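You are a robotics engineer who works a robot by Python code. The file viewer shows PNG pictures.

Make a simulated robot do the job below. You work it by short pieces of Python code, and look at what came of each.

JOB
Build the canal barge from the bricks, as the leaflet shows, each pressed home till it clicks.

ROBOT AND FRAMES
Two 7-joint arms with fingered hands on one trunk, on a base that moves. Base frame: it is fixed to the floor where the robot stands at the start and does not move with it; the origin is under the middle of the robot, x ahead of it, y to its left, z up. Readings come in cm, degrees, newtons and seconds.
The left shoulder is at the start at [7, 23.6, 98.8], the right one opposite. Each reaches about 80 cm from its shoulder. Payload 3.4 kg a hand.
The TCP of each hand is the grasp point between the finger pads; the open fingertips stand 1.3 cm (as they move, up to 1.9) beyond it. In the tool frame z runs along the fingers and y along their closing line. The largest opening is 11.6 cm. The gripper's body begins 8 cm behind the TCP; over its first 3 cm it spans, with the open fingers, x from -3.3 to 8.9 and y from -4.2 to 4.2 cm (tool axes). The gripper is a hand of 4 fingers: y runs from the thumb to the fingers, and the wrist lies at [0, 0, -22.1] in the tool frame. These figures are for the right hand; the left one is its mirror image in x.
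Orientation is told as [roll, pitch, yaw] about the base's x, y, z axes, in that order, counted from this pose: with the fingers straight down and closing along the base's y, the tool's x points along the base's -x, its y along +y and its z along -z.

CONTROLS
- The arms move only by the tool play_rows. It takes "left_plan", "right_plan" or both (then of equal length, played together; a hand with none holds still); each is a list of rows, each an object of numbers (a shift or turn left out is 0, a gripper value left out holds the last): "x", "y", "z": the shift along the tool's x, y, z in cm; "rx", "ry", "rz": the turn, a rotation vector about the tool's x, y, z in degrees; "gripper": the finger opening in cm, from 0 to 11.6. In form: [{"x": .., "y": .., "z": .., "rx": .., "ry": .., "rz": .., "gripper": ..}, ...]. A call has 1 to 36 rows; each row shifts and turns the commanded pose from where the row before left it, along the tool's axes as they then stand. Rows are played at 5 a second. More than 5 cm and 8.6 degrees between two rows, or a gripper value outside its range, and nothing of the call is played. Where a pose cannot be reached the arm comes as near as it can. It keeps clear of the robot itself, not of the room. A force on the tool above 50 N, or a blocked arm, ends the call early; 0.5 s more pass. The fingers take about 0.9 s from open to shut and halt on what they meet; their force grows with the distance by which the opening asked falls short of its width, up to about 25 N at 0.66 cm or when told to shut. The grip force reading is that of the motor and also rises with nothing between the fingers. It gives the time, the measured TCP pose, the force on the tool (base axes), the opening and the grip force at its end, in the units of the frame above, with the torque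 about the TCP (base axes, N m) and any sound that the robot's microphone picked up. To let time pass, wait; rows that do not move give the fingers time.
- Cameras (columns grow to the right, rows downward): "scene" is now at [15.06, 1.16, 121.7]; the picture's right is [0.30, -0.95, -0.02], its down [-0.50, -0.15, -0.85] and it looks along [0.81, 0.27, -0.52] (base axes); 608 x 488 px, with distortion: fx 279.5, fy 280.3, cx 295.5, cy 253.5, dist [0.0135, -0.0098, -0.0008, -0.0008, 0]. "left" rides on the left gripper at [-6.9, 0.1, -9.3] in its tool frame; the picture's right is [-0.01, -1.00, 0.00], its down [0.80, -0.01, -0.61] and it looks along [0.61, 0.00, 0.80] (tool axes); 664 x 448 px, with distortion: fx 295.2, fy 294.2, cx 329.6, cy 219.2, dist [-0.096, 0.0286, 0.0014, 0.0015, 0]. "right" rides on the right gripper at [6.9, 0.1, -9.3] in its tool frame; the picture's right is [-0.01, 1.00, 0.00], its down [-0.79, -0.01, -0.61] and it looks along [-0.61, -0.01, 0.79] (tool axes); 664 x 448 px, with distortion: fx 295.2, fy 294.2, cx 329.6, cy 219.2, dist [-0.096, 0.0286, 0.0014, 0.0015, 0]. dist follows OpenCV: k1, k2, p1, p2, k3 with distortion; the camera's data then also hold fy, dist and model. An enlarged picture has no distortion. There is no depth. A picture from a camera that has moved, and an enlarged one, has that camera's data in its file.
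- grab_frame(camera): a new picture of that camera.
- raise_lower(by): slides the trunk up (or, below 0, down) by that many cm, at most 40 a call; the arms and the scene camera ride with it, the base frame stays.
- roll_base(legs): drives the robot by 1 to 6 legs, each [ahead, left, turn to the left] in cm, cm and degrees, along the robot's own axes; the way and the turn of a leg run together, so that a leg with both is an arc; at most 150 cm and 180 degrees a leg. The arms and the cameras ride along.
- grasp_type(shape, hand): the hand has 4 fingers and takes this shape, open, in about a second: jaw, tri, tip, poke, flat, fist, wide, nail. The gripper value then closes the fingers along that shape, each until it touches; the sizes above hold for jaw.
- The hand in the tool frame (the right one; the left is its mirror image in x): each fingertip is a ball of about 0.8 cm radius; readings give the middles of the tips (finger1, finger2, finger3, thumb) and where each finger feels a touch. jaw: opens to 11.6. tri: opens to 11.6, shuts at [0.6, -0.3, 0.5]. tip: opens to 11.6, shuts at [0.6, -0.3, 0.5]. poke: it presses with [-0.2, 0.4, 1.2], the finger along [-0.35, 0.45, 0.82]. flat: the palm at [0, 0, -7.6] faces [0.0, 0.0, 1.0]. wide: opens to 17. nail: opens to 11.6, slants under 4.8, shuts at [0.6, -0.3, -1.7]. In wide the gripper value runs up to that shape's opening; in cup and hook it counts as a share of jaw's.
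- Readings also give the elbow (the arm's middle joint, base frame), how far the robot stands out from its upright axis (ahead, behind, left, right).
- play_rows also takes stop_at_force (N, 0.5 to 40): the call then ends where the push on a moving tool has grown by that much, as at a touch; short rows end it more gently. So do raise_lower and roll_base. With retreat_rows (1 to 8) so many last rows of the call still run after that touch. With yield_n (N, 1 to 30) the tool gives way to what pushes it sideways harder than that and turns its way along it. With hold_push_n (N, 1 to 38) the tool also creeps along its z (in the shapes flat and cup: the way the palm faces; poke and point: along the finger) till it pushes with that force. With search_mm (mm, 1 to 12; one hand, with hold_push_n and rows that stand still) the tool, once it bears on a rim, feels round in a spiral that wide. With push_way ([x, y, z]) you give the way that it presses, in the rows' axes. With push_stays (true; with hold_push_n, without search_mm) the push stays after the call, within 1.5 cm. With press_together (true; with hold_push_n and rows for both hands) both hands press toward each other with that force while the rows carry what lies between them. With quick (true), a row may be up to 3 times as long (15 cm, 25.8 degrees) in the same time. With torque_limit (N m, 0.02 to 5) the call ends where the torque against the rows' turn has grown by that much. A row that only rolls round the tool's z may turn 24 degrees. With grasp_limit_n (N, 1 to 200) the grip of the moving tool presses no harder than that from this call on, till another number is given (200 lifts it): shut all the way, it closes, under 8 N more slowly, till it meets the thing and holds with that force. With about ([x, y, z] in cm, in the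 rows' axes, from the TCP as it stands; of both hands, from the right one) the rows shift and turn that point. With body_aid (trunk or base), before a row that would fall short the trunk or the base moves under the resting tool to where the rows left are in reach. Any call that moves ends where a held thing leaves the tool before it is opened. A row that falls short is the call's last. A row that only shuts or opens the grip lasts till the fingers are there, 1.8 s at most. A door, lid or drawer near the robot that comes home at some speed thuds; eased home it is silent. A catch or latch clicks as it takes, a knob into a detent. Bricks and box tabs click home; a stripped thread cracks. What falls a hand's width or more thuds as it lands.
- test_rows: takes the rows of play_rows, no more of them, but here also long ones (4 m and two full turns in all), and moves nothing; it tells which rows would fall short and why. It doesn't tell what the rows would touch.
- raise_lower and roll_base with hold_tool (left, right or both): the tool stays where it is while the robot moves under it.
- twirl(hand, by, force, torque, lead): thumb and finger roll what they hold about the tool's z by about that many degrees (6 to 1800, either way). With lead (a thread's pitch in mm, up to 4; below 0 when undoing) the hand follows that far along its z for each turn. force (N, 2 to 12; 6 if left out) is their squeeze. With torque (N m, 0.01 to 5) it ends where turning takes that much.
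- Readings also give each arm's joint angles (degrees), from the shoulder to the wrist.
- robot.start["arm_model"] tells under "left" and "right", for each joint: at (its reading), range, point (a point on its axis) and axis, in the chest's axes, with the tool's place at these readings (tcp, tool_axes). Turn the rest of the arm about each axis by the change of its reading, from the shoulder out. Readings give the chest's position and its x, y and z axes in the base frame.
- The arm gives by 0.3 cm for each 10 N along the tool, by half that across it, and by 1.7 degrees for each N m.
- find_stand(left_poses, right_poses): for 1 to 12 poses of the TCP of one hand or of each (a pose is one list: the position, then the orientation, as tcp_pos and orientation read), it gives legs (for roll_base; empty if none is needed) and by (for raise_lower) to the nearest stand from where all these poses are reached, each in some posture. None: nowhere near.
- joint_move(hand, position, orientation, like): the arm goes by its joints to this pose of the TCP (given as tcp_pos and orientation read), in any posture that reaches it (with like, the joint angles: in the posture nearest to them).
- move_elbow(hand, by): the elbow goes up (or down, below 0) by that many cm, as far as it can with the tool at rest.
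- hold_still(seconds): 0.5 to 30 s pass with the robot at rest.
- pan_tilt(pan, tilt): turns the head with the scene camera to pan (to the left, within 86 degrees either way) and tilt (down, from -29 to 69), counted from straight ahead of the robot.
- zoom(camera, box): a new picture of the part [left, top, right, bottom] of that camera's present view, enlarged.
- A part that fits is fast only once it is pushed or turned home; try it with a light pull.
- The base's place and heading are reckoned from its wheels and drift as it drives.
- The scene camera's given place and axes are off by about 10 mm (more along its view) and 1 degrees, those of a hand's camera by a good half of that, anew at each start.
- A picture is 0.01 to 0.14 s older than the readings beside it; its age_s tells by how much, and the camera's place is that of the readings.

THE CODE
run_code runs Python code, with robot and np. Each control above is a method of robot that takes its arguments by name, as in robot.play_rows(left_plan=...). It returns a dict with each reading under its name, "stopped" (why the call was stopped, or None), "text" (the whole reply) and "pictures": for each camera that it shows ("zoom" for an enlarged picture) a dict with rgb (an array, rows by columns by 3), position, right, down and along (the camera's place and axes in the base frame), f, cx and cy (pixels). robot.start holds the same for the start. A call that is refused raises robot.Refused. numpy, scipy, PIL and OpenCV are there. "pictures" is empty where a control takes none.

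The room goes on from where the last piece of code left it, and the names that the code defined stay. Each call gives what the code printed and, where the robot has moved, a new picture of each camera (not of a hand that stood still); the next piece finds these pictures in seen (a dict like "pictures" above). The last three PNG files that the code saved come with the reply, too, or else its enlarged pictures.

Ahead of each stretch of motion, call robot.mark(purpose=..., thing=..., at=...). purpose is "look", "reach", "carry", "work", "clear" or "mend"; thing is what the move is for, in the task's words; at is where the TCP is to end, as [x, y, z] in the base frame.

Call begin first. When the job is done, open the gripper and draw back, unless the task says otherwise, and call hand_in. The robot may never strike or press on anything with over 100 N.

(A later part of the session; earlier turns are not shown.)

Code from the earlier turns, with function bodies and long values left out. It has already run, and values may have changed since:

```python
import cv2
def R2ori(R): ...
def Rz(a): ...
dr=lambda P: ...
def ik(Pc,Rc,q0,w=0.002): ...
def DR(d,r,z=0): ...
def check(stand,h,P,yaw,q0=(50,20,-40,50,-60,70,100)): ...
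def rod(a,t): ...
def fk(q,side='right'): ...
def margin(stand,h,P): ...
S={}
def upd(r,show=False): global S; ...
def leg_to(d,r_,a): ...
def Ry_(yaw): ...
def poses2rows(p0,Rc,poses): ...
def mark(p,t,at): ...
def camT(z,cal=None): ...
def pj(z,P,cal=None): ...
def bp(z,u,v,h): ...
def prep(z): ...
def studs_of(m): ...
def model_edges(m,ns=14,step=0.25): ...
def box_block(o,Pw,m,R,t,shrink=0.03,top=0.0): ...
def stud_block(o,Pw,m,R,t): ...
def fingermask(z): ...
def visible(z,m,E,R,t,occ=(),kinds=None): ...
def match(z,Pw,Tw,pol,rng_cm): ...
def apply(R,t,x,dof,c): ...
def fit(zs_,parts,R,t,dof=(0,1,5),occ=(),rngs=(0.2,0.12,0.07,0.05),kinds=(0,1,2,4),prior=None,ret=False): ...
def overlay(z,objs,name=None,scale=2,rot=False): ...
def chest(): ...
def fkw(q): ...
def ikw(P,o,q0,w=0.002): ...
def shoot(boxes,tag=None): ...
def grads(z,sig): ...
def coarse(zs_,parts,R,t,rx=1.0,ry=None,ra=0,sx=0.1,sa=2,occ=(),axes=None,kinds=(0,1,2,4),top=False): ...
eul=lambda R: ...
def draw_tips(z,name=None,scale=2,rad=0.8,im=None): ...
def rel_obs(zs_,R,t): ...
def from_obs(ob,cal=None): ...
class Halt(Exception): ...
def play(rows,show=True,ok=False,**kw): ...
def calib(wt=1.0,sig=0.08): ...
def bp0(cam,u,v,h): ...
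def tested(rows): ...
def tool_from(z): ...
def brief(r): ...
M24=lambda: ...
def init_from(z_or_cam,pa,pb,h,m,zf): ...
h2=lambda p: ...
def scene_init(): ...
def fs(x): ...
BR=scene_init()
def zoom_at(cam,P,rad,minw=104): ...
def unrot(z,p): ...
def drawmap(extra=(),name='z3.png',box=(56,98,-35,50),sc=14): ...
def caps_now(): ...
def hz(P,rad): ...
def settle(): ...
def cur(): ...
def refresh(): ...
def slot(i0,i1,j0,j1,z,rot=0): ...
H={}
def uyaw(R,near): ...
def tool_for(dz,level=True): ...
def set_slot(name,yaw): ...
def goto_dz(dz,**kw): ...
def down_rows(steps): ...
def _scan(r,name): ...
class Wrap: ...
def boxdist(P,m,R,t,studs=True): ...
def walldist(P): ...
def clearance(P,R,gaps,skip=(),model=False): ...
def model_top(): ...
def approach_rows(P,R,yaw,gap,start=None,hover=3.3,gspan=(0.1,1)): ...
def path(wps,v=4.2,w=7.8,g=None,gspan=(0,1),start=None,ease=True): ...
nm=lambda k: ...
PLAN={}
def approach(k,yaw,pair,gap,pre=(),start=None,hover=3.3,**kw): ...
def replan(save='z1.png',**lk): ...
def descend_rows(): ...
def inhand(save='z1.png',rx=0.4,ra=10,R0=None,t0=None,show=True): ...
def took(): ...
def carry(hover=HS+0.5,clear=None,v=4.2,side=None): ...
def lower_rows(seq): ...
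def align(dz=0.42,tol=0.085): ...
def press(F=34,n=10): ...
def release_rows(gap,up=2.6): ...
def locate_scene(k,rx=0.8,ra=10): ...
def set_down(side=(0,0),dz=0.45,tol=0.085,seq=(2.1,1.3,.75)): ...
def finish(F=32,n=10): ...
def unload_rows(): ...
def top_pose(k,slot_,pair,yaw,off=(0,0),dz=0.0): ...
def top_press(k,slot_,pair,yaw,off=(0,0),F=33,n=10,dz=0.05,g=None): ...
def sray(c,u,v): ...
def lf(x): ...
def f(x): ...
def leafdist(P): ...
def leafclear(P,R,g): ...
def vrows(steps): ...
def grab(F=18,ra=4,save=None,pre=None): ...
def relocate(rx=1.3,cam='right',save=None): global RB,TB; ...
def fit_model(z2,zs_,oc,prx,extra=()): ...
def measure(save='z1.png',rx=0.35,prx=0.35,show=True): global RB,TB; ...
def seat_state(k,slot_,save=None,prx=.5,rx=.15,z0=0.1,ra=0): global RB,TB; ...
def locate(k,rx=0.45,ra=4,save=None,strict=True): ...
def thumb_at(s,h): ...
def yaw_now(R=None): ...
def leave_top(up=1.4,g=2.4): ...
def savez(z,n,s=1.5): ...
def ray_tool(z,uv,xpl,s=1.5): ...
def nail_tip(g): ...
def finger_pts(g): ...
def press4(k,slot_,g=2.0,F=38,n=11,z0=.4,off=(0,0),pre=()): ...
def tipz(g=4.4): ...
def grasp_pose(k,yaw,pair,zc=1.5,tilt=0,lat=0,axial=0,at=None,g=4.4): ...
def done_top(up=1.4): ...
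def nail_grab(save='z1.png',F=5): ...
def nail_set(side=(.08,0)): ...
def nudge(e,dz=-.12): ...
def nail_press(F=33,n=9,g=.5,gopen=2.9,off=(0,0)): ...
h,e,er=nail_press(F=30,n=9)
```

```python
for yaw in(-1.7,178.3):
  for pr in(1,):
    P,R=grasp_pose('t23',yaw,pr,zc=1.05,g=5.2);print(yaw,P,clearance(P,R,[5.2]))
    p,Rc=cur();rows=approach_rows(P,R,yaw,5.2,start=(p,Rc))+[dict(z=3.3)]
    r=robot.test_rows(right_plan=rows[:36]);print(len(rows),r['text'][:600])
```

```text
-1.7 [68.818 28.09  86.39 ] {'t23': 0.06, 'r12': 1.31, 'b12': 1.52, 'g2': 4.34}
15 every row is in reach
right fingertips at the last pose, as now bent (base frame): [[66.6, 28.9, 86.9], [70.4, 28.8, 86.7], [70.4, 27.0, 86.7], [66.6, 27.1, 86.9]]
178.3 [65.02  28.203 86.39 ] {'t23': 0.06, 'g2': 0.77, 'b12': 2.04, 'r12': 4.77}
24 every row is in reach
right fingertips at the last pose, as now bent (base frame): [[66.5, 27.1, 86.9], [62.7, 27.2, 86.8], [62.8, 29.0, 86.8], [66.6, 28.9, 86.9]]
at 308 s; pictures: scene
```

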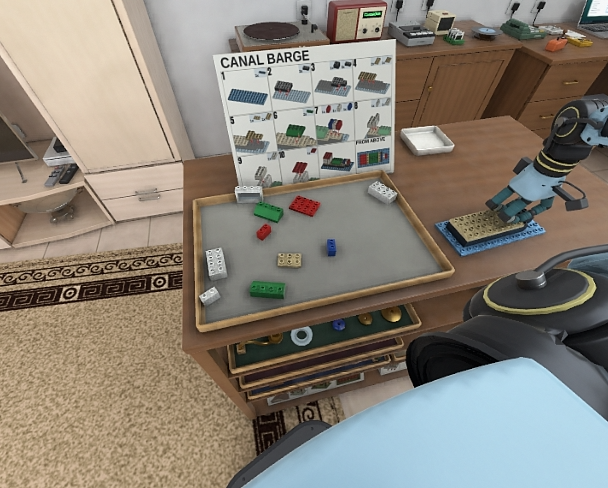

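```python
done_top(1.7)
approach('t23',-1.7,1,5.2,zc=1.0,g=5.0);replan()
```

```text
built T4 10
time_s: 309.3 | tcp_pos: [75.98, -20.78, 90.16] | orientation: [-0.2, -0.3, 16.1] | force: [0.0, 0.1, 1.8] | torque: [-0.05, 0.03, -0.02] | finger_gap: 0.49 | grip_force: 0.0 | joint angles: [41.5, 119.2, -71.5, 83.5, -63.9, 68.2, 70.0]
time_s: 313.3 | tcp_pos: [68.78, 27.86, 89.19] | orientation: [-0.3, 0.1, -1.4] | force: [-0.3, 0.5, 0.2] | torque: [-0.01, -0.01, 0.0] | finger_gap: 5.18 | grip_force: 0.0 | joint angles: [39.9, 47.7, -35.1, 116.5, -114.1, 114.1, 172.2]
located t23 [66.857 28.115 86.549] -91.81 moved [-0.06 -0.03  0.15] 0.91 214
clearance {'t23': 0.0, 'r12': 1.36, 'b12': 1.49, 'g2': 4.3}
at 313 s; pictures: scene, right, left, z1.png
```

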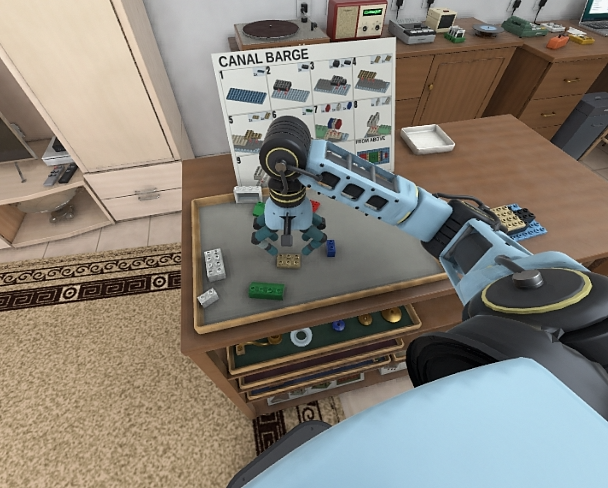

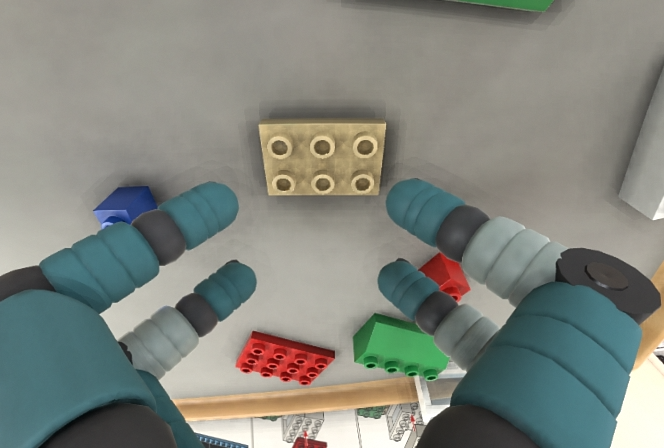

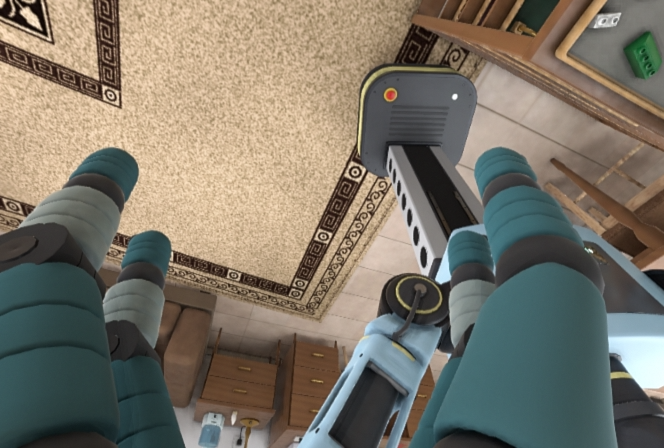

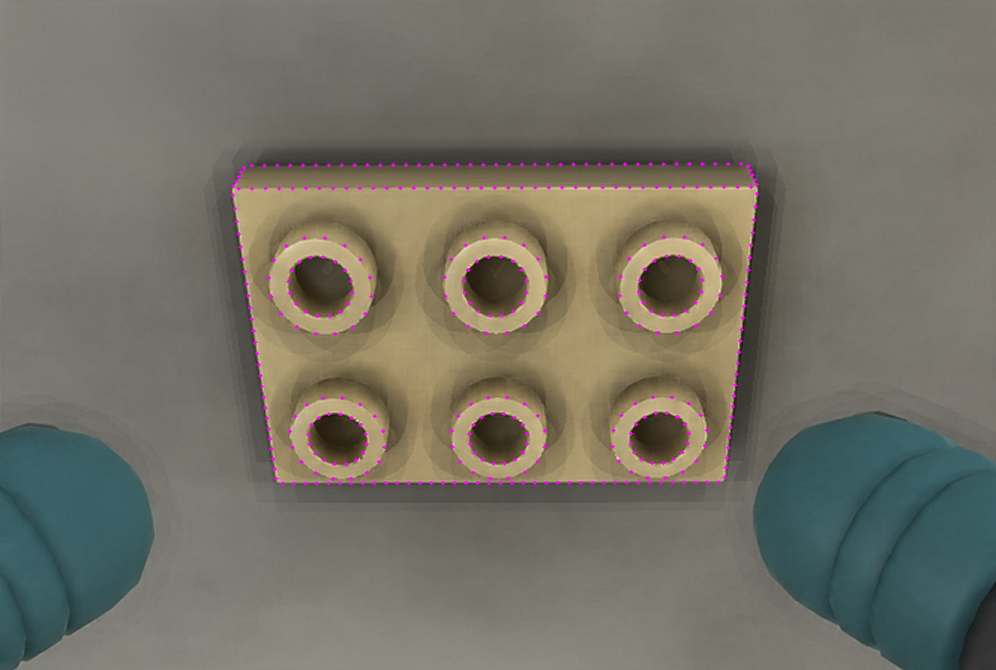

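```python
print(PLAN['P']);tested(descend_rows());nail_grab()
```

```text
[68.756 28.056 86.389]
off [ 0.1  -0.09 -0.01]
time_s: 316.2 | tcp_pos: [68.73, 28.08, 86.13] | orientation: [0.1, -0.1, -1.9] | force: [0.3, -0.1, 0.9] | torque: [0.02, 0.03, -0.01] | finger_gap: 4.29 | grip_force: 0.0 | joint angles: [37.9, 49.1, -38.5, 115.8, -116.4, 108.6, 172.1]
     {'right_mean force': [0.39, -0.17, 1.65], 'right_touch': [[1.87, 2.42, -0.75], None, None, [1.84, -2.35, -0.87]]}
   [[1.87, 2.99, -1.21], [-1.88, 2.38, -1.64], [-1.93, -2.33, -1.68], [1.87, -2.98, -1.25]]
in hand [ 1.91  0.02 -0.24] world [66.75 28.26 86.46] [ -0.2   -0.16 -91.86] fit 0.89 192 tips [[1.87, 2.99, -1.21], [-1.88, 2.38, -1.64], [-1.93, -2.33, -1.68], [1.87, -2.98, -1.25]]
time_s: 317.0 | tcp_pos: [68.68, 28.07, 86.94] | orientation: [0.1, -0.1, -1.9] | force: [-0.2, 0.2, 0.8] | torque: [0.01, 0.03, 0.04] | finger_gap: 3.54 | grip_force: 0.1 | joint angles: [38.7, 48.9, -38.1, 116.0, -115.8, 109.6, 172.4]
in hand [1.94 0.   0.41] world [66.82 28.15 86.48] [ -0.13  -0.03 -91.89] fit 0.9 139 tips [[1.87, 2.99, -1.21], [-1.94, 1.2, -1.66], [-1.92, -1.21, -1.77], [1.87, -2.98, -1.25]]
Traceback (most recent call last):
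  File "code133", line 1, in <module>
    print(PLAN['P']);tested(descend_rows());nail_grab()
                                            ~~~~~~~~~^^
  File "code116", line 8, in nail_grab
    if H['t'][2]-t0[2]>.25: raise Halt('slipped')
                            ^^^^^^^^^^^^^^^^^^^^^
Halt: slipped
at 319 s; pictures: scene, right, z1.png
```

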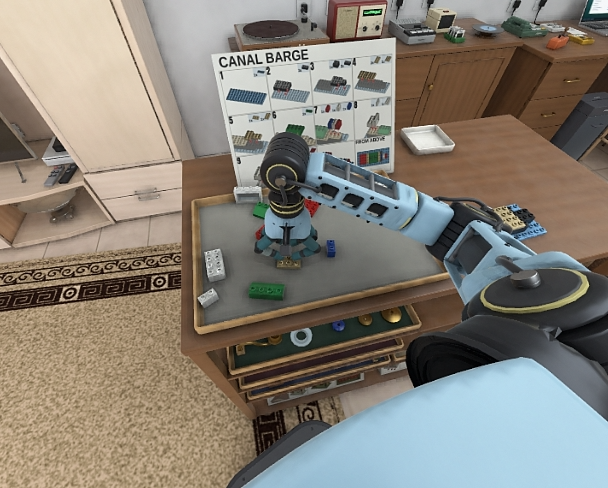

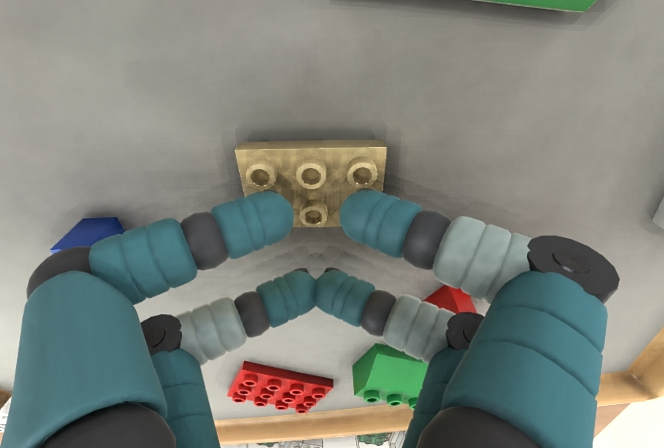

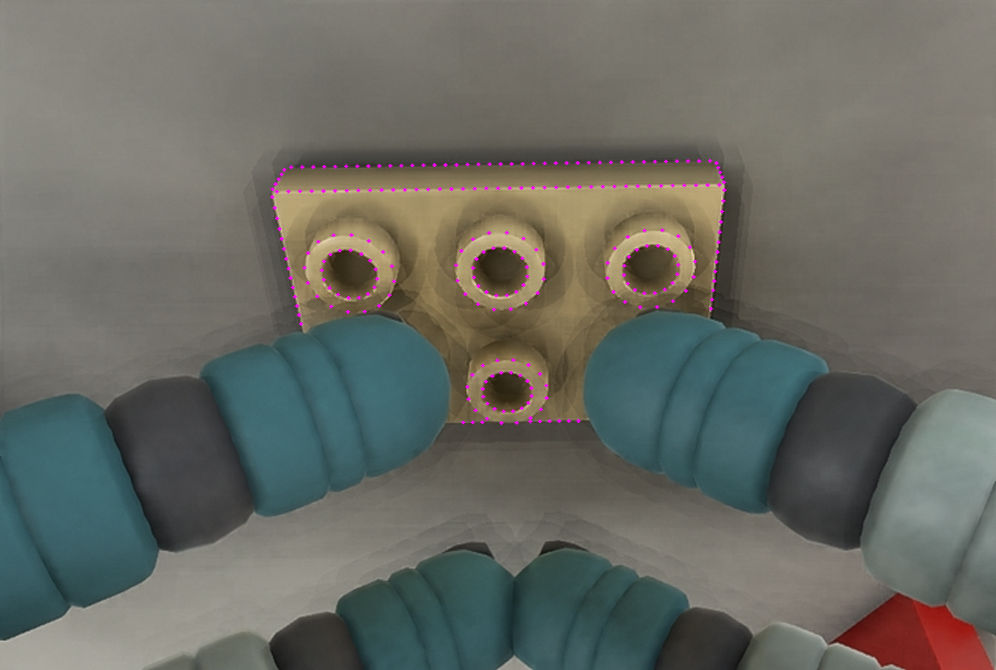

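```python
def nail_grab(save='z1.png',F=5,pre=None):
    k=PLAN['k'];play(descend_rows(),show=False)
    settle();p,R=cur();e=R.T@(PLAN['P']-p);print('off',e.round(2))
    rows=[dict(x=float(e[0]),y=float(e[1])) if np.abs(e[:2]).max()>.08 else dict(),dict(),dict(),dict(gripper=0),dict()]
    play(rows,hold_push_n=3,grasp_limit_n=F);print('  ',S['right_fingertips'])
    for _ in range(4):
        if S['right_grip_force']>3.3: break
        play([dict()]*3,hold_push_n=3,grasp_limit_n=F);print('  ',S['right_fingertips'])
    settle();p,R=cur();R_,c_=BR.pop(k);H.clear();H.update(k=k,R=R.T@R_,t=R.T@(c_-p));inhand(save=None,ra=2,rx=.3);t0=H['t'].copy()
    if S['right_grip_force']<3: raise Halt('weak')
    mark('carry',nm(k),p+[0,0,.8]);play(vrows([.8]),grasp_limit_n=F);inhand(save=save,ra=2,rx=.3)
    if H['t'][2]-t0[2]>.25: raise Halt('slipped')
settle();p,R=cur();BR['t23']=(R@H['R'],p+R@H['t']);H.clear();mark('mend',nm('t23'),PLAN['P'])
rows=vrows([.35,0]);rows[1]['gripper']=5.2;play(rows,show=False,grasp_limit_n=200)
replan(save=None);nail_grab()
```

```text
located t23 [66.852 28.176 86.495] -91.92 moved [0.03 0.03 0.02] 0.89 204
clearance {'t23': 0.0, 'r12': 1.31, 'b12': 1.49, 'g2': 4.28}
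off [-0.13 -0.04  0.07]
time_s: 322.6 | tcp_pos: [68.83, 28.08, 86.2] | orientation: [-0.4, -0.1, -1.9] | force: [-0.2, 0.2, 3.2] | torque: [-0.01, 0.1, 0.0] | finger_gap: 4.22 | grip_force: 0.0 | joint angles: [38.3, 48.8, -38.9, 115.3, -116.6, 109.0, 172.0]
     {'right_mean force': [-0.19, 0.41, 1.85], 'right_touch': [[1.86, 2.73, -0.74], None, None, [1.85, -2.37, -0.93]]}
   [[1.86, 3.05, -1.28], [-1.9, 2.18, -1.71], [-1.88, -2.3, -1.74], [1.84, -2.95, -1.33]]
time_s: 323.9 | tcp_pos: [68.83, 28.07, 86.19] | orientation: [-0.4, -0.1, -1.9] | force: [1.0, 0.3, 2.6] | torque: [-0.02, 0.04, -0.02] | finger_gap: 3.2 | grip_force: 4.9 | joint angles: [38.3, 48.8, -38.9, 115.3, -116.6, 108.9, 172.0]
     {'right_mean force': [0.15, 0.38, 3.07], 'right_touch': [[1.88, 2.43, -0.96], None, None, [1.89, -2.47, -0.88]]}
   [[1.86, 3.05, -1.28], [-1.81, 0.69, -1.69], [-1.9, -0.64, -1.72], [1.84, -2.95, -1.33]]
in hand [ 1.99  0.03 -0.3 ] world [66.69 28.14 86.55] [ -0.15   0.08 -91.85] fit 0.9 191 tips [[1.86, 3.05, -1.28], [-1.81, 0.69, -1.69], [-1.9, -0.64, -1.72], [1.84, -2.95, -1.33]]
stopped: stopped in row 1 (right hand): the held thing left the tool; the commanded pose is now the measured one | time_s: 324.9 | tcp_pos: [68.86, 27.89, 86.86] | orientation: [-0.4, -0.2, -1.9] | force: [0.2, 0.1, 0.1] | torque: [-0.02, 0.0, -0.02] | finger_gap: 1.63 | grip_force: 0.1 | joint angles: [38.8, 48.9, -38.4, 115.8, -115.9, 109.9, 172.3]
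Traceback (most recent call last):
  File "code134", line 15, in <module>
    replan(save=None);nail_grab()
                      ~~~~~~~~~^^
  File "code134", line 11, in nail_grab
    mark('carry',nm(k),p+[0,0,.8]);play(vrows([.8]),grasp_limit_n=F);inhand(save=save,ra=2,rx=.3)
                                   ~~~~^^^^^^^^^^^^^^^^^^^^^^^^^^^^^
  File "code28", line 9, in play
    if short or (r['stopped'] and (not ok or 'left the tool' in r['stopped'])): raise Halt(str(r['stopped']))
                                                                                ^^^^^^^^^^^^^^^^^^^^^^^^^^^^^
Halt: stopped in row 1 (right hand): the held thing left the tool; the commanded pose is now the measured one
at 325 s; pictures: scene, right, 988_zoom.png, 1001_zoom.png
```

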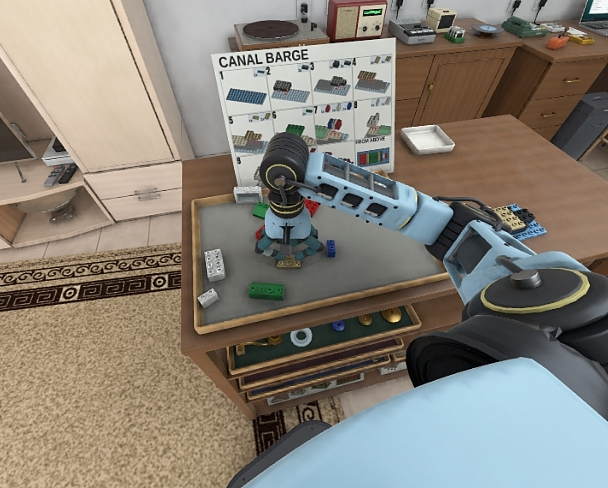

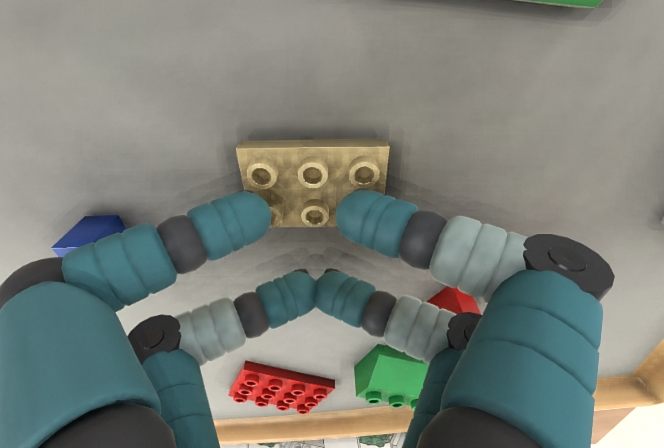

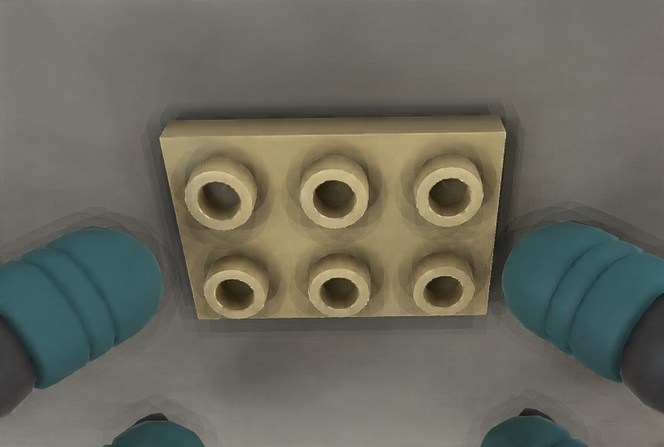

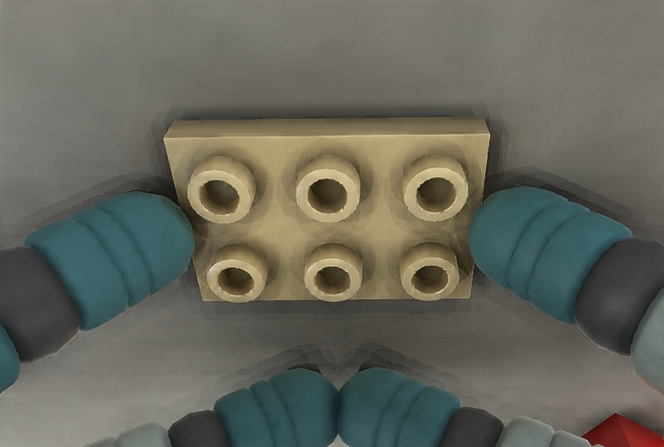

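```python
def tipw(pair=1):
    t=np.array(S['right_fingertips']);a,b=(0,3) if pair==1 else (1,2);return (t[a,1]-t[b,1])/2
settle();p,R=cur();BR['t23']=(R@H['R'],np.r_[(p+R@H['t'])[:2],86.5]);H.clear();mark('mend',nm('t23'),PLAN['P'])
rows=vrows([.35,0]);rows[1]['gripper']=5.2;play(rows,show=False,grasp_limit_n=200)
replan(save=None);k='t23';PLAN['P'][2]=BR[k][1][2]-.15
play(descend_rows(),show=False);settle();p,R=cur();R_,c_=locate(k,rx=.15,ra=0);print('plate in tool',R.T@(c_-p))
```

```text
located t23 [66.812 28.063 86.504] -91.83 moved [-0.07 -0.    0.  ] 0.91 208
clearance {'t23': 0.0, 'r12': 1.39, 'b12': 1.42, 'g2': 4.24}
located t23 [66.83  28.011 86.48 ] -91.82 moved [ 0.02 -0.05 -0.02] 0.88 194
plate in tool [ 1.96   0.053 -0.064]
at 328 s; pictures: scene, right, 1011_zoom.png, 1016_zoom.png
```

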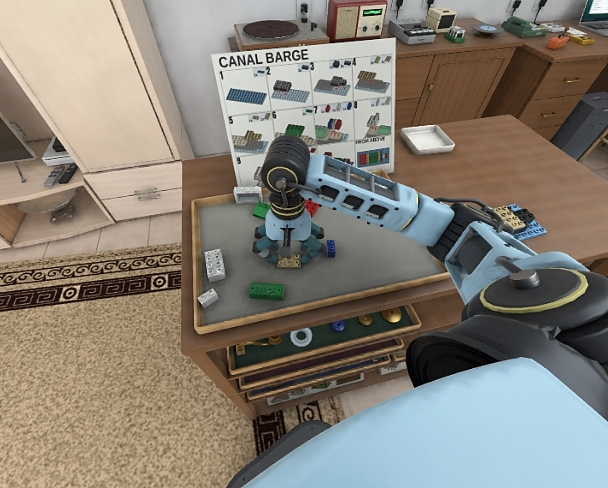

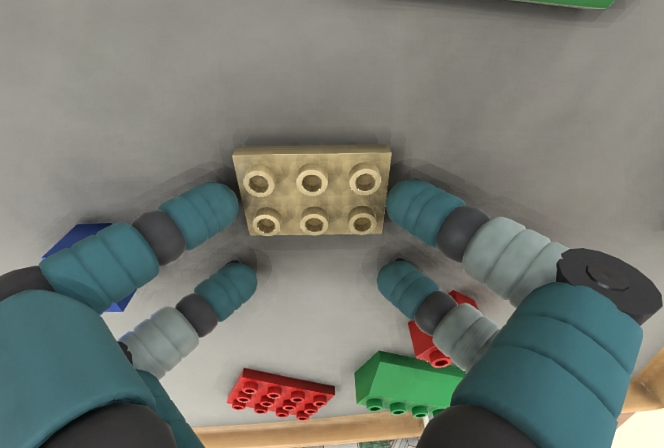

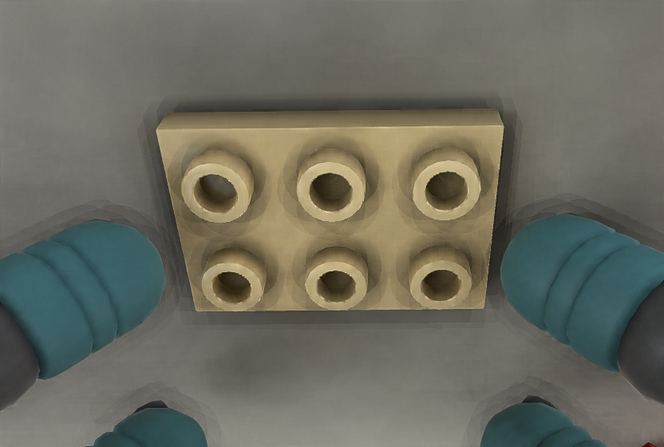

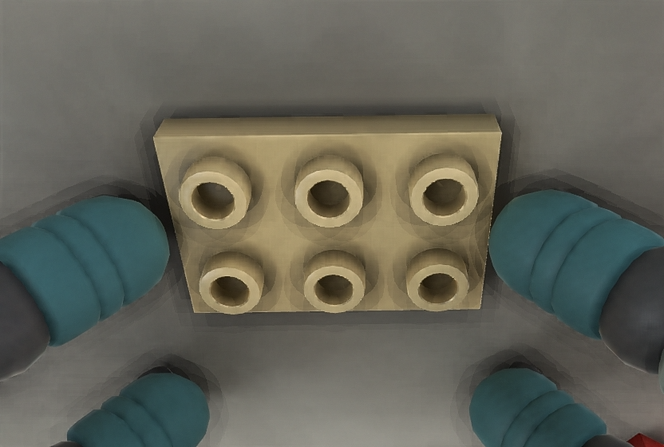

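```python
r=play(vrows([-.15])+[dict(),dict(gripper=0),dict(),dict(),dict()],grasp_limit_n=5);print(r['right_fingertips'],tipw())
settle();p,R=cur();R_,c_=BR.pop(k);H.clear();H.update(k=k,R=R.T@R_,t=R.T@(c_-p));inhand(ra=2,rx=.2)
```

```text
time_s: 329.5 | tcp_pos: [68.79, 28.09, 86.39] | orientation: [0.2, -0.2, -1.9] | force: [0.7, 0.4, 0.8] | torque: [0.0, 0.03, 0.02] | finger_gap: 3.87 | grip_force: 0.1 | joint angles: [37.9, 49.2, -38.4, 115.9, -116.2, 108.7, 172.2]
     {'right_mean force': [0.04, -0.04, 0.66], 'right_touch': [[1.88, 2.35, -0.81], None, None, None]}
[[1.98, 2.99, -1.33], [-1.9, 1.66, -1.69], [-1.92, -1.76, -1.72], [1.92, -2.93, -1.24]] 2.96
in hand [ 1.9   0.04 -0.18] world [66.8  28.04 86.52] [ -0.18  -0.07 -91.86] fit 0.91 195 tips [[1.98, 2.99, -1.33], [-1.9, 1.66, -1.69], [-1.92, -1.76, -1.72], [1.92, -2.93, -1.24]]
at 330 s; pictures: scene, right, z1.png
```

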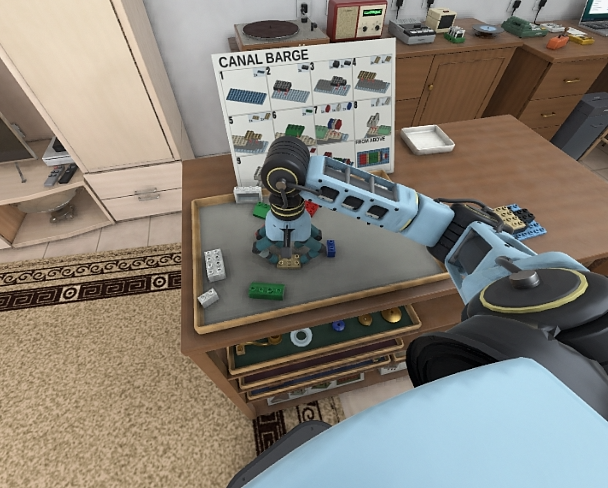

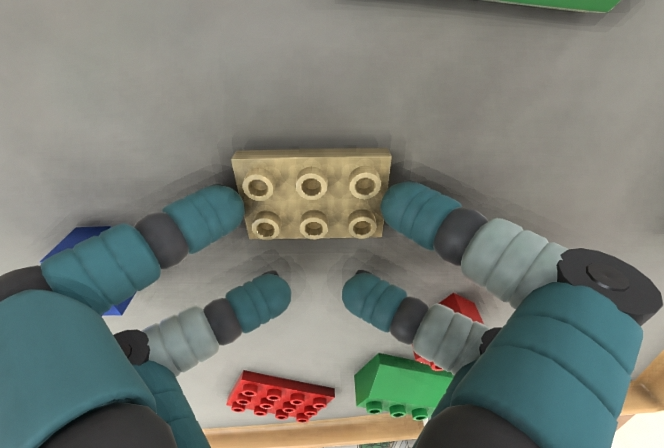

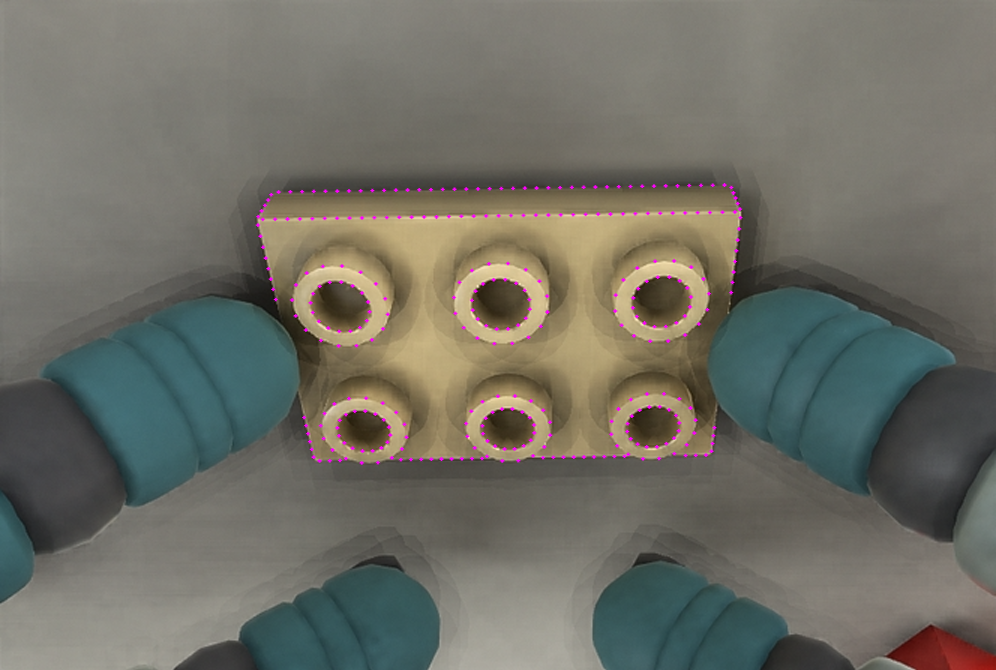

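```python
r=play([dict()]*4,grasp_limit_n=5);print(r['right_fingertips'],tipw())
for it in range(2):
    if tipw()<2.65: break
    r=play(vrows([.08,0,0]),grasp_limit_n=5);print(r['right_fingertips'],tipw());inhand(save=None,ra=0,rx=.15)
```

```text
time_s: 331.0 | tcp_pos: [68.79, 28.12, 86.44] | orientation: [0.2, -0.2, -1.9] | force: [-1.6, -0.5, 2.2] | torque: [-0.03, 0.04, 0.01] | finger_gap: 2.74 | grip_force: 5.4 | joint angles: [38.0, 49.2, -38.4, 115.9, -116.2, 108.7, 172.2]
     {'right_mean force': [0.03, 0.14, 1.33], 'right_touch': [[1.92, 2.33, -0.65], None, None, [1.9, -2.26, -0.77]]}
[[1.95, 2.43, -1.53], [-1.93, 0.57, -1.9], [-1.92, -0.6, -1.91], [1.94, -2.49, -1.46]] 2.46
at 331 s; pictures: scene, right
```

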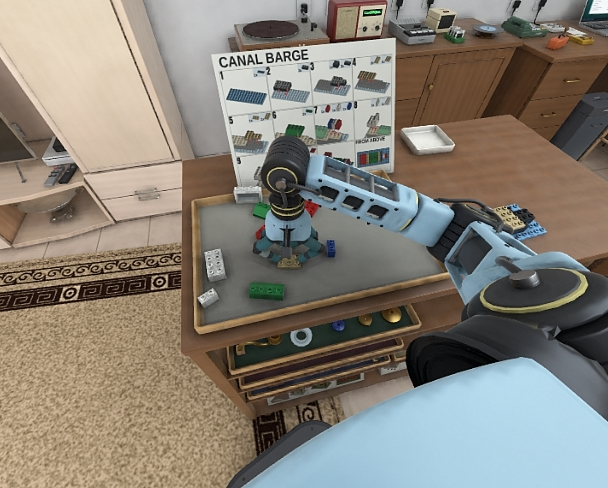

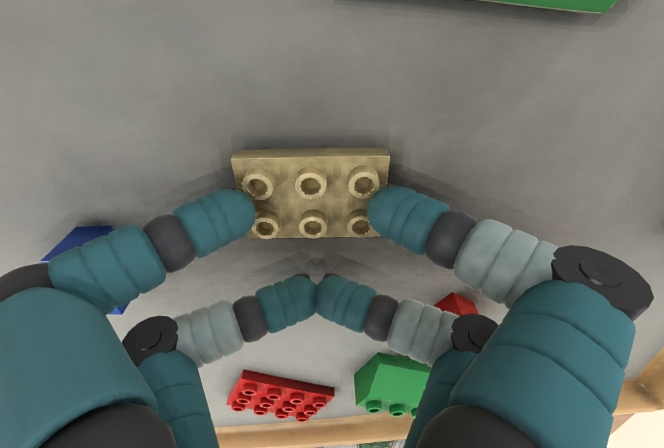

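```python
inhand(save=None,ra=0,rx=.15);t0=H['t'].copy();mark('carry',nm(k),cur()[0]+[0,0,.8])
play(vrows([.3,.5]),grasp_limit_n=5);inhand(ra=2,rx=.3)
```

```text
in hand [ 1.89  0.01 -0.13] world [66.78 28.03 86.52] [ -0.22  -0.13 -92.  ] fit 0.9 158 tips [[1.95, 2.43, -1.53], [-1.93, 0.57, -1.9], [-1.92, -0.6, -1.91], [1.94, -2.49, -1.46]]
time_s: 332.0 | tcp_pos: [68.72, 28.14, 86.97] | orientation: [0.2, -0.3, -1.9] | force: [0.2, 0.0, 0.0] | torque: [0.0, -0.02, 0.02] | finger_gap: 2.54 | grip_force: 5.4 | joint angles: [38.7, 49.1, -38.1, 116.2, -115.6, 109.7, 172.5]
     {'right_touch': [[1.87, 2.4, -0.66], None, None, [1.84, -2.39, -0.65]]}
in hand [ 1.89  0.02 -0.15] world [66.83 28.17 87.2 ] [  0.01   0.37 -91.88] fit 0.92 168 tips [[1.96, 2.49, -1.57], [-1.87, 0.65, -1.74], [-1.9, -0.61, -1.7], [1.89, -2.53, -1.65]]
at 332 s; pictures: scene, right, z1.png
```

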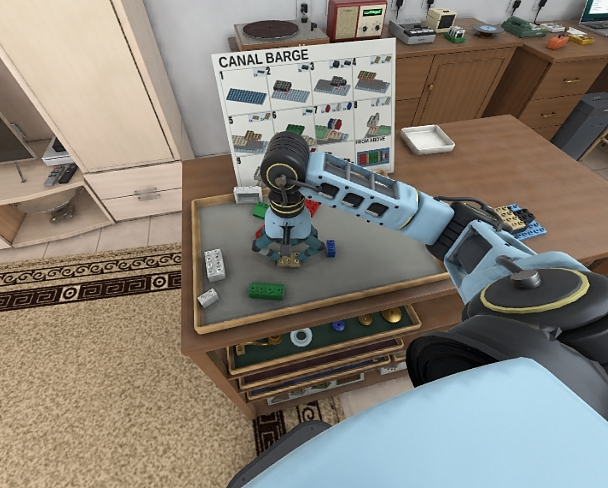

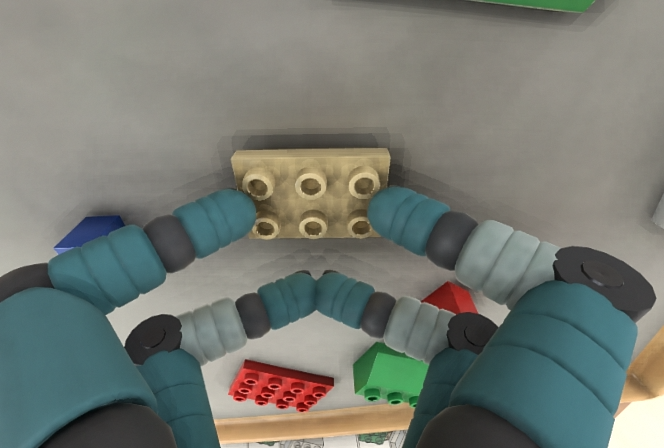

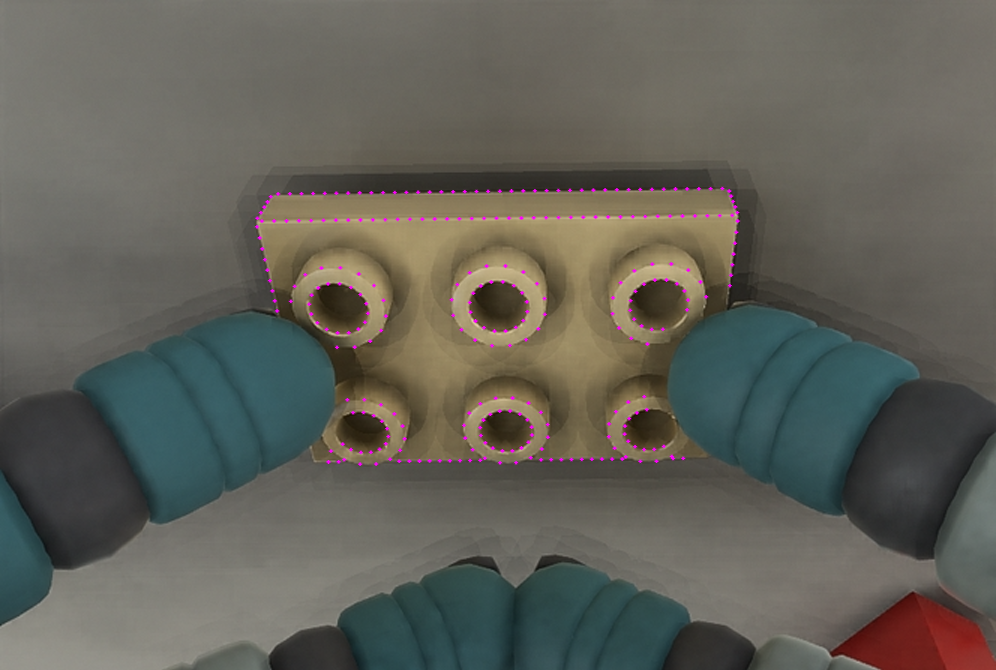

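```python
set_slot('T5',16)
carry(hover=1.35,v=4.0,clear=90.0,side=(.12,0,0))
inhand(save=None,ra=2);relocate(.9);measure()
```

```text
stopped: stopped in row 7 (right hand): the held thing left the tool; the commanded pose is now the measured one | time_s: 333.8 | tcp_pos: [72.04, 11.47, 91.01] | orientation: [0.0, 0.4, 5.5] | force: [1.7, 1.8, -0.4] | torque: [-0.12, 0.13, 0.03] | finger_gap: 0.98 | grip_force: 0.0 | joint angles: [23.4, 98.8, -28.2, 122.4, -85.4, 81.9, 145.6]
Traceback (most recent call last):
  File "code139", line 2, in <module>
    carry(hover=1.35,v=4.0,clear=90.0,side=(.12,0,0))
    ~~~~~^^^^^^^^^^^^^^^^^^^^^^^^^^^^^^^^^^^^^^^^^^^^
  File "code58", line 13, in carry
    play(tested(rows))
    ~~~~^^^^^^^^^^^^^^
  File "code28", line 9, in play
    if short or (r['stopped'] and (not ok or 'left the tool' in r['stopped'])): raise Halt(str(r['stopped']))
                                                                                ^^^^^^^^^^^^^^^^^^^^^^^^^^^^^
Halt: stopped in row 7 (right hand): the held thing left the tool; the commanded pose is now the measured one
at 334 s; pictures: scene, right
```

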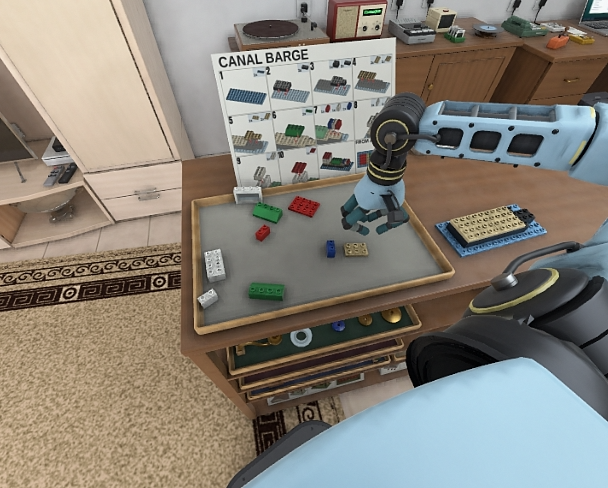

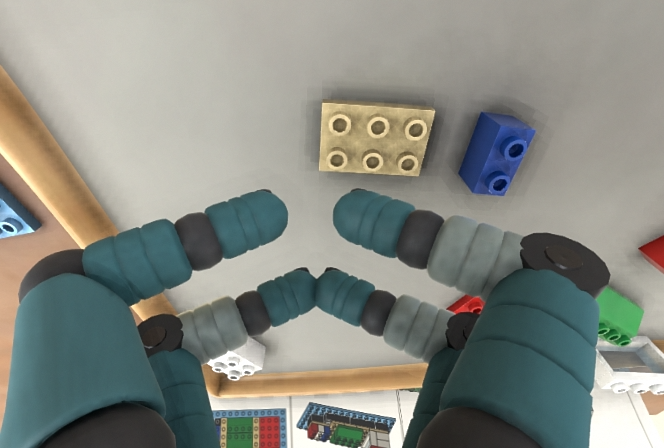

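```python
H.clear();settle();z=S['camnow']['right']
def floor_pt(z,uv,zz):
    K=np.array([[z['f'],0,z['cx']],[0,z['fy'],z['cy']],[0,0,1.]]);n=cv2.undistortPoints(np.array([[uv]],float),K,np.array(z['dist'],float))[0,0]
    Rc,o=camT(dict(z,cam='right'));d=Rc.T@np.r_[n,1];return o+d*(zz-o[2])/d[2]
a=floor_pt(z,(321,138),87.15);b=floor_pt(z,(428,143),87.15);c=(a+b)/2;y=np.degrees(np.arctan2(*(b-a)[1::-1]));print(c,y,np.linalg.norm(b-a))
BR['t23']=(Rz(y),np.r_[c[:2],86.5]);locate('t23',rx=.5,ra=6,save='z1.png');locate('b12',save='z2.png',strict=False)
yaw=eul(BR['t23'][0])[2]%180;P,R=grasp_pose('t23',yaw,0,zc=1.7,g=2.6);print(yaw,P,clearance(P,R,[2.6]))
```

```text
[69.359 13.858 87.15 ] 92.24875627492258 4.779048348773561
located t23 [69.416 13.815 86.576] 91.2 moved [ 0.06 -0.04  0.08] 0.94 219
located b12 [69.35  19.215 86.547] 179.42 moved [-0.33 -0.15  0.15] 0.86 96
91.2 [69.416 13.815 86.765] {'t23': 0.06, 'b12': 1.89, 'wall': 4.46}
at 334 s; pictures: z1.png, z2.png
```

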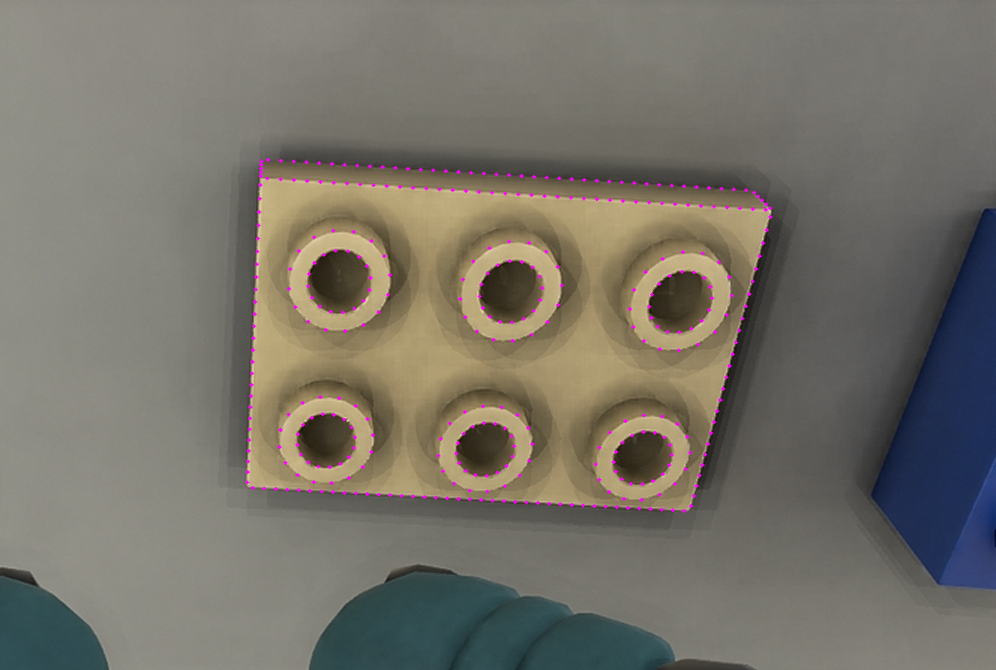

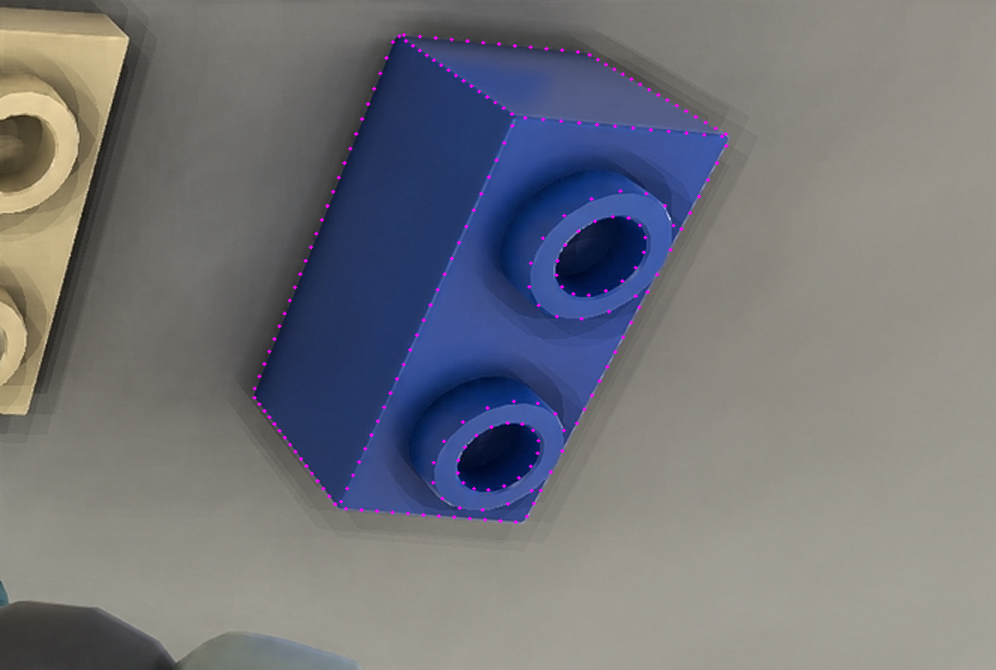

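```python
k='t23';PLAN.clear();PLAN.update(k=k,dyaw=yaw-eul(BR[k][0])[2],yaw=yaw,pair=0,gap=2.6,kw=dict(zc=1.7,g=2.6))
mark('mend',nm(k),P)
rows=path([((cur()[0]+P)/2*[1,1,0]+[0,0,90.2],50),(P+[0,0,1.8],yaw)],g=2.6)
r=play(tested(rows),grasp_limit_n=200);print(r['right_fingertips']);replan()
```

```text
time_s: 337.6 | tcp_pos: [69.41, 13.86, 88.54] | orientation: [0.0, 0.2, 91.2] | force: [-0.2, -0.5, -0.7] | torque: [-0.03, 0.03, 0.01] | finger_gap: 2.56 | grip_force: 0.1 | joint angles: [20.9, 93.5, -28.0, 127.4, -91.8, 82.5, 67.8]
[[1.91, 2.08, -1.73], [-1.96, 2.14, -1.77], [-1.92, -2.09, -1.69], [1.86, -2.08, -1.66]]
located t23 [69.643 13.646 86.58 ] 91.14 moved [ 0.23 -0.17  0.  ] 0.88 198
clearance {'t23': 0.06, 'b12': 2.1, 'wall': 4.6}
at 338 s; pictures: scene, right, z1.png
```

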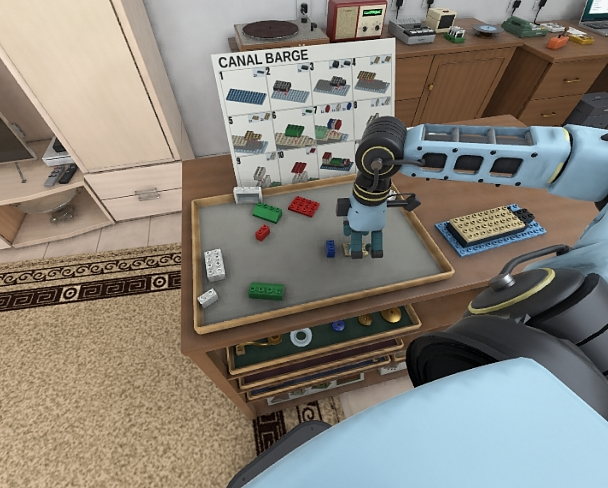

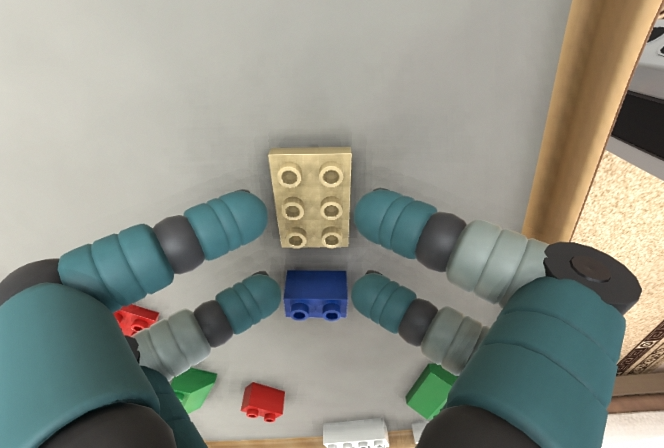

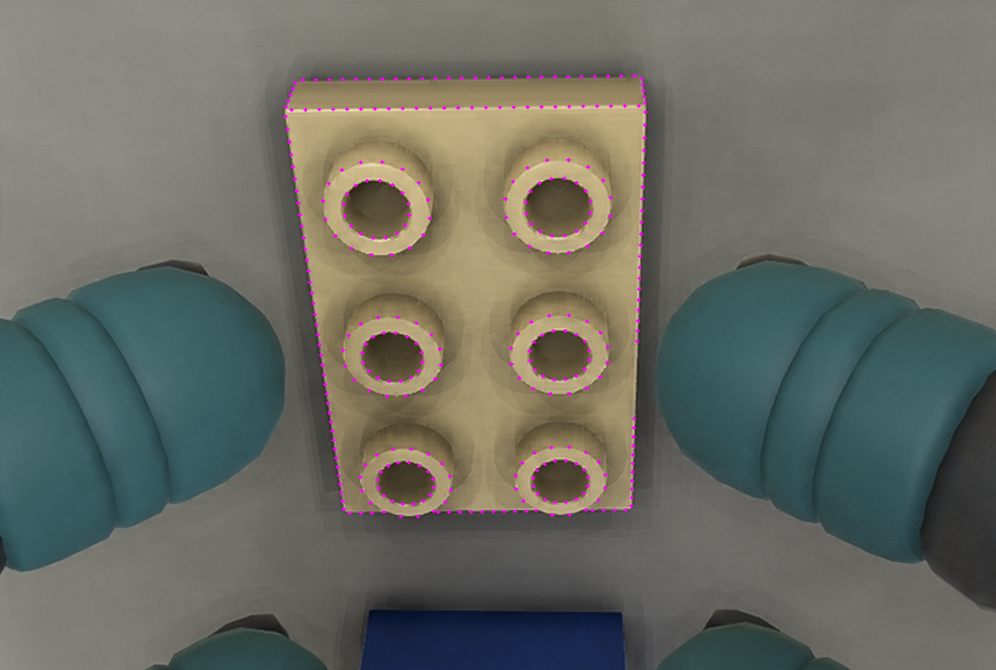

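```python
PLAN['P'][2]=BR[k][1][2]-.06
rows=descend_rows();rows[0]['gripper']=2.0;play(rows,show=False);settle();p,R=cur();R_,c_=locate(k,rx=.15,ra=0);t=R.T@(c_-p);print('plate in tool',t,S['right_fingertips'],S.get('right_touch'))
e=t-[0,0,-.08]
rows=[dict(x=float(e[0]),y=float(e[1]),z=float(e[2])),dict()] if np.abs(e).max()>.06 else []
r=play(rows+[dict(gripper=0),dict(),dict()],grasp_limit_n=5);print(r['right_fingertips'])
settle();p,R=cur();R_,c_=BR.pop(k);H.clear();H.update(k=k,R=R.T@R_,t=R.T@(c_-p));inhand(ra=2,rx=.2)
```

```text
located t23 [69.678 13.652 86.619] 91.23 moved [0.03 0.01 0.04] 0.86 157
plate in tool [ 0.105 -0.017 -0.01 ] [[1.92, 1.81, -1.75], [-1.9, 1.82, -1.67], [-1.83, -1.8, -1.69], [1.9, -1.85, -1.74]] None
time_s: 340.9 | tcp_pos: [69.61, 13.84, 86.37] | orientation: [-0.2, -0.4, 91.2] | force: [0.8, 0.1, 1.9] | torque: [0.07, 0.0, 0.0] | finger_gap: 1.44 | grip_force: 4.9 | joint angles: [18.9, 93.1, -30.1, 126.6, -94.4, 78.9, 67.5]
     {'right_mean force': [0.2, 0.1, 1.56], 'right_touch': [[1.48, 1.29, -0.89], [-1.81, 1.29, -0.86], [-1.83, -1.2, -0.95], [1.49, -1.24, -0.9]]}
[[1.9, 1.51, -1.71], [-1.85, 1.57, -1.75], [-1.88, -1.48, -1.77], [1.83, -1.5, -1.73]]
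in hand [ 0.01  0.03 -0.01] world [69.57 13.65 86.47] [-0.02  0.24 91.4 ] fit 0.88 117 tips [[1.9, 1.51, -1.71], [-1.85, 1.57, -1.75], [-1.88, -1.48, -1.77], [1.83, -1.5, -1.73]]
at 341 s; pictures: scene, right, z1.png
```

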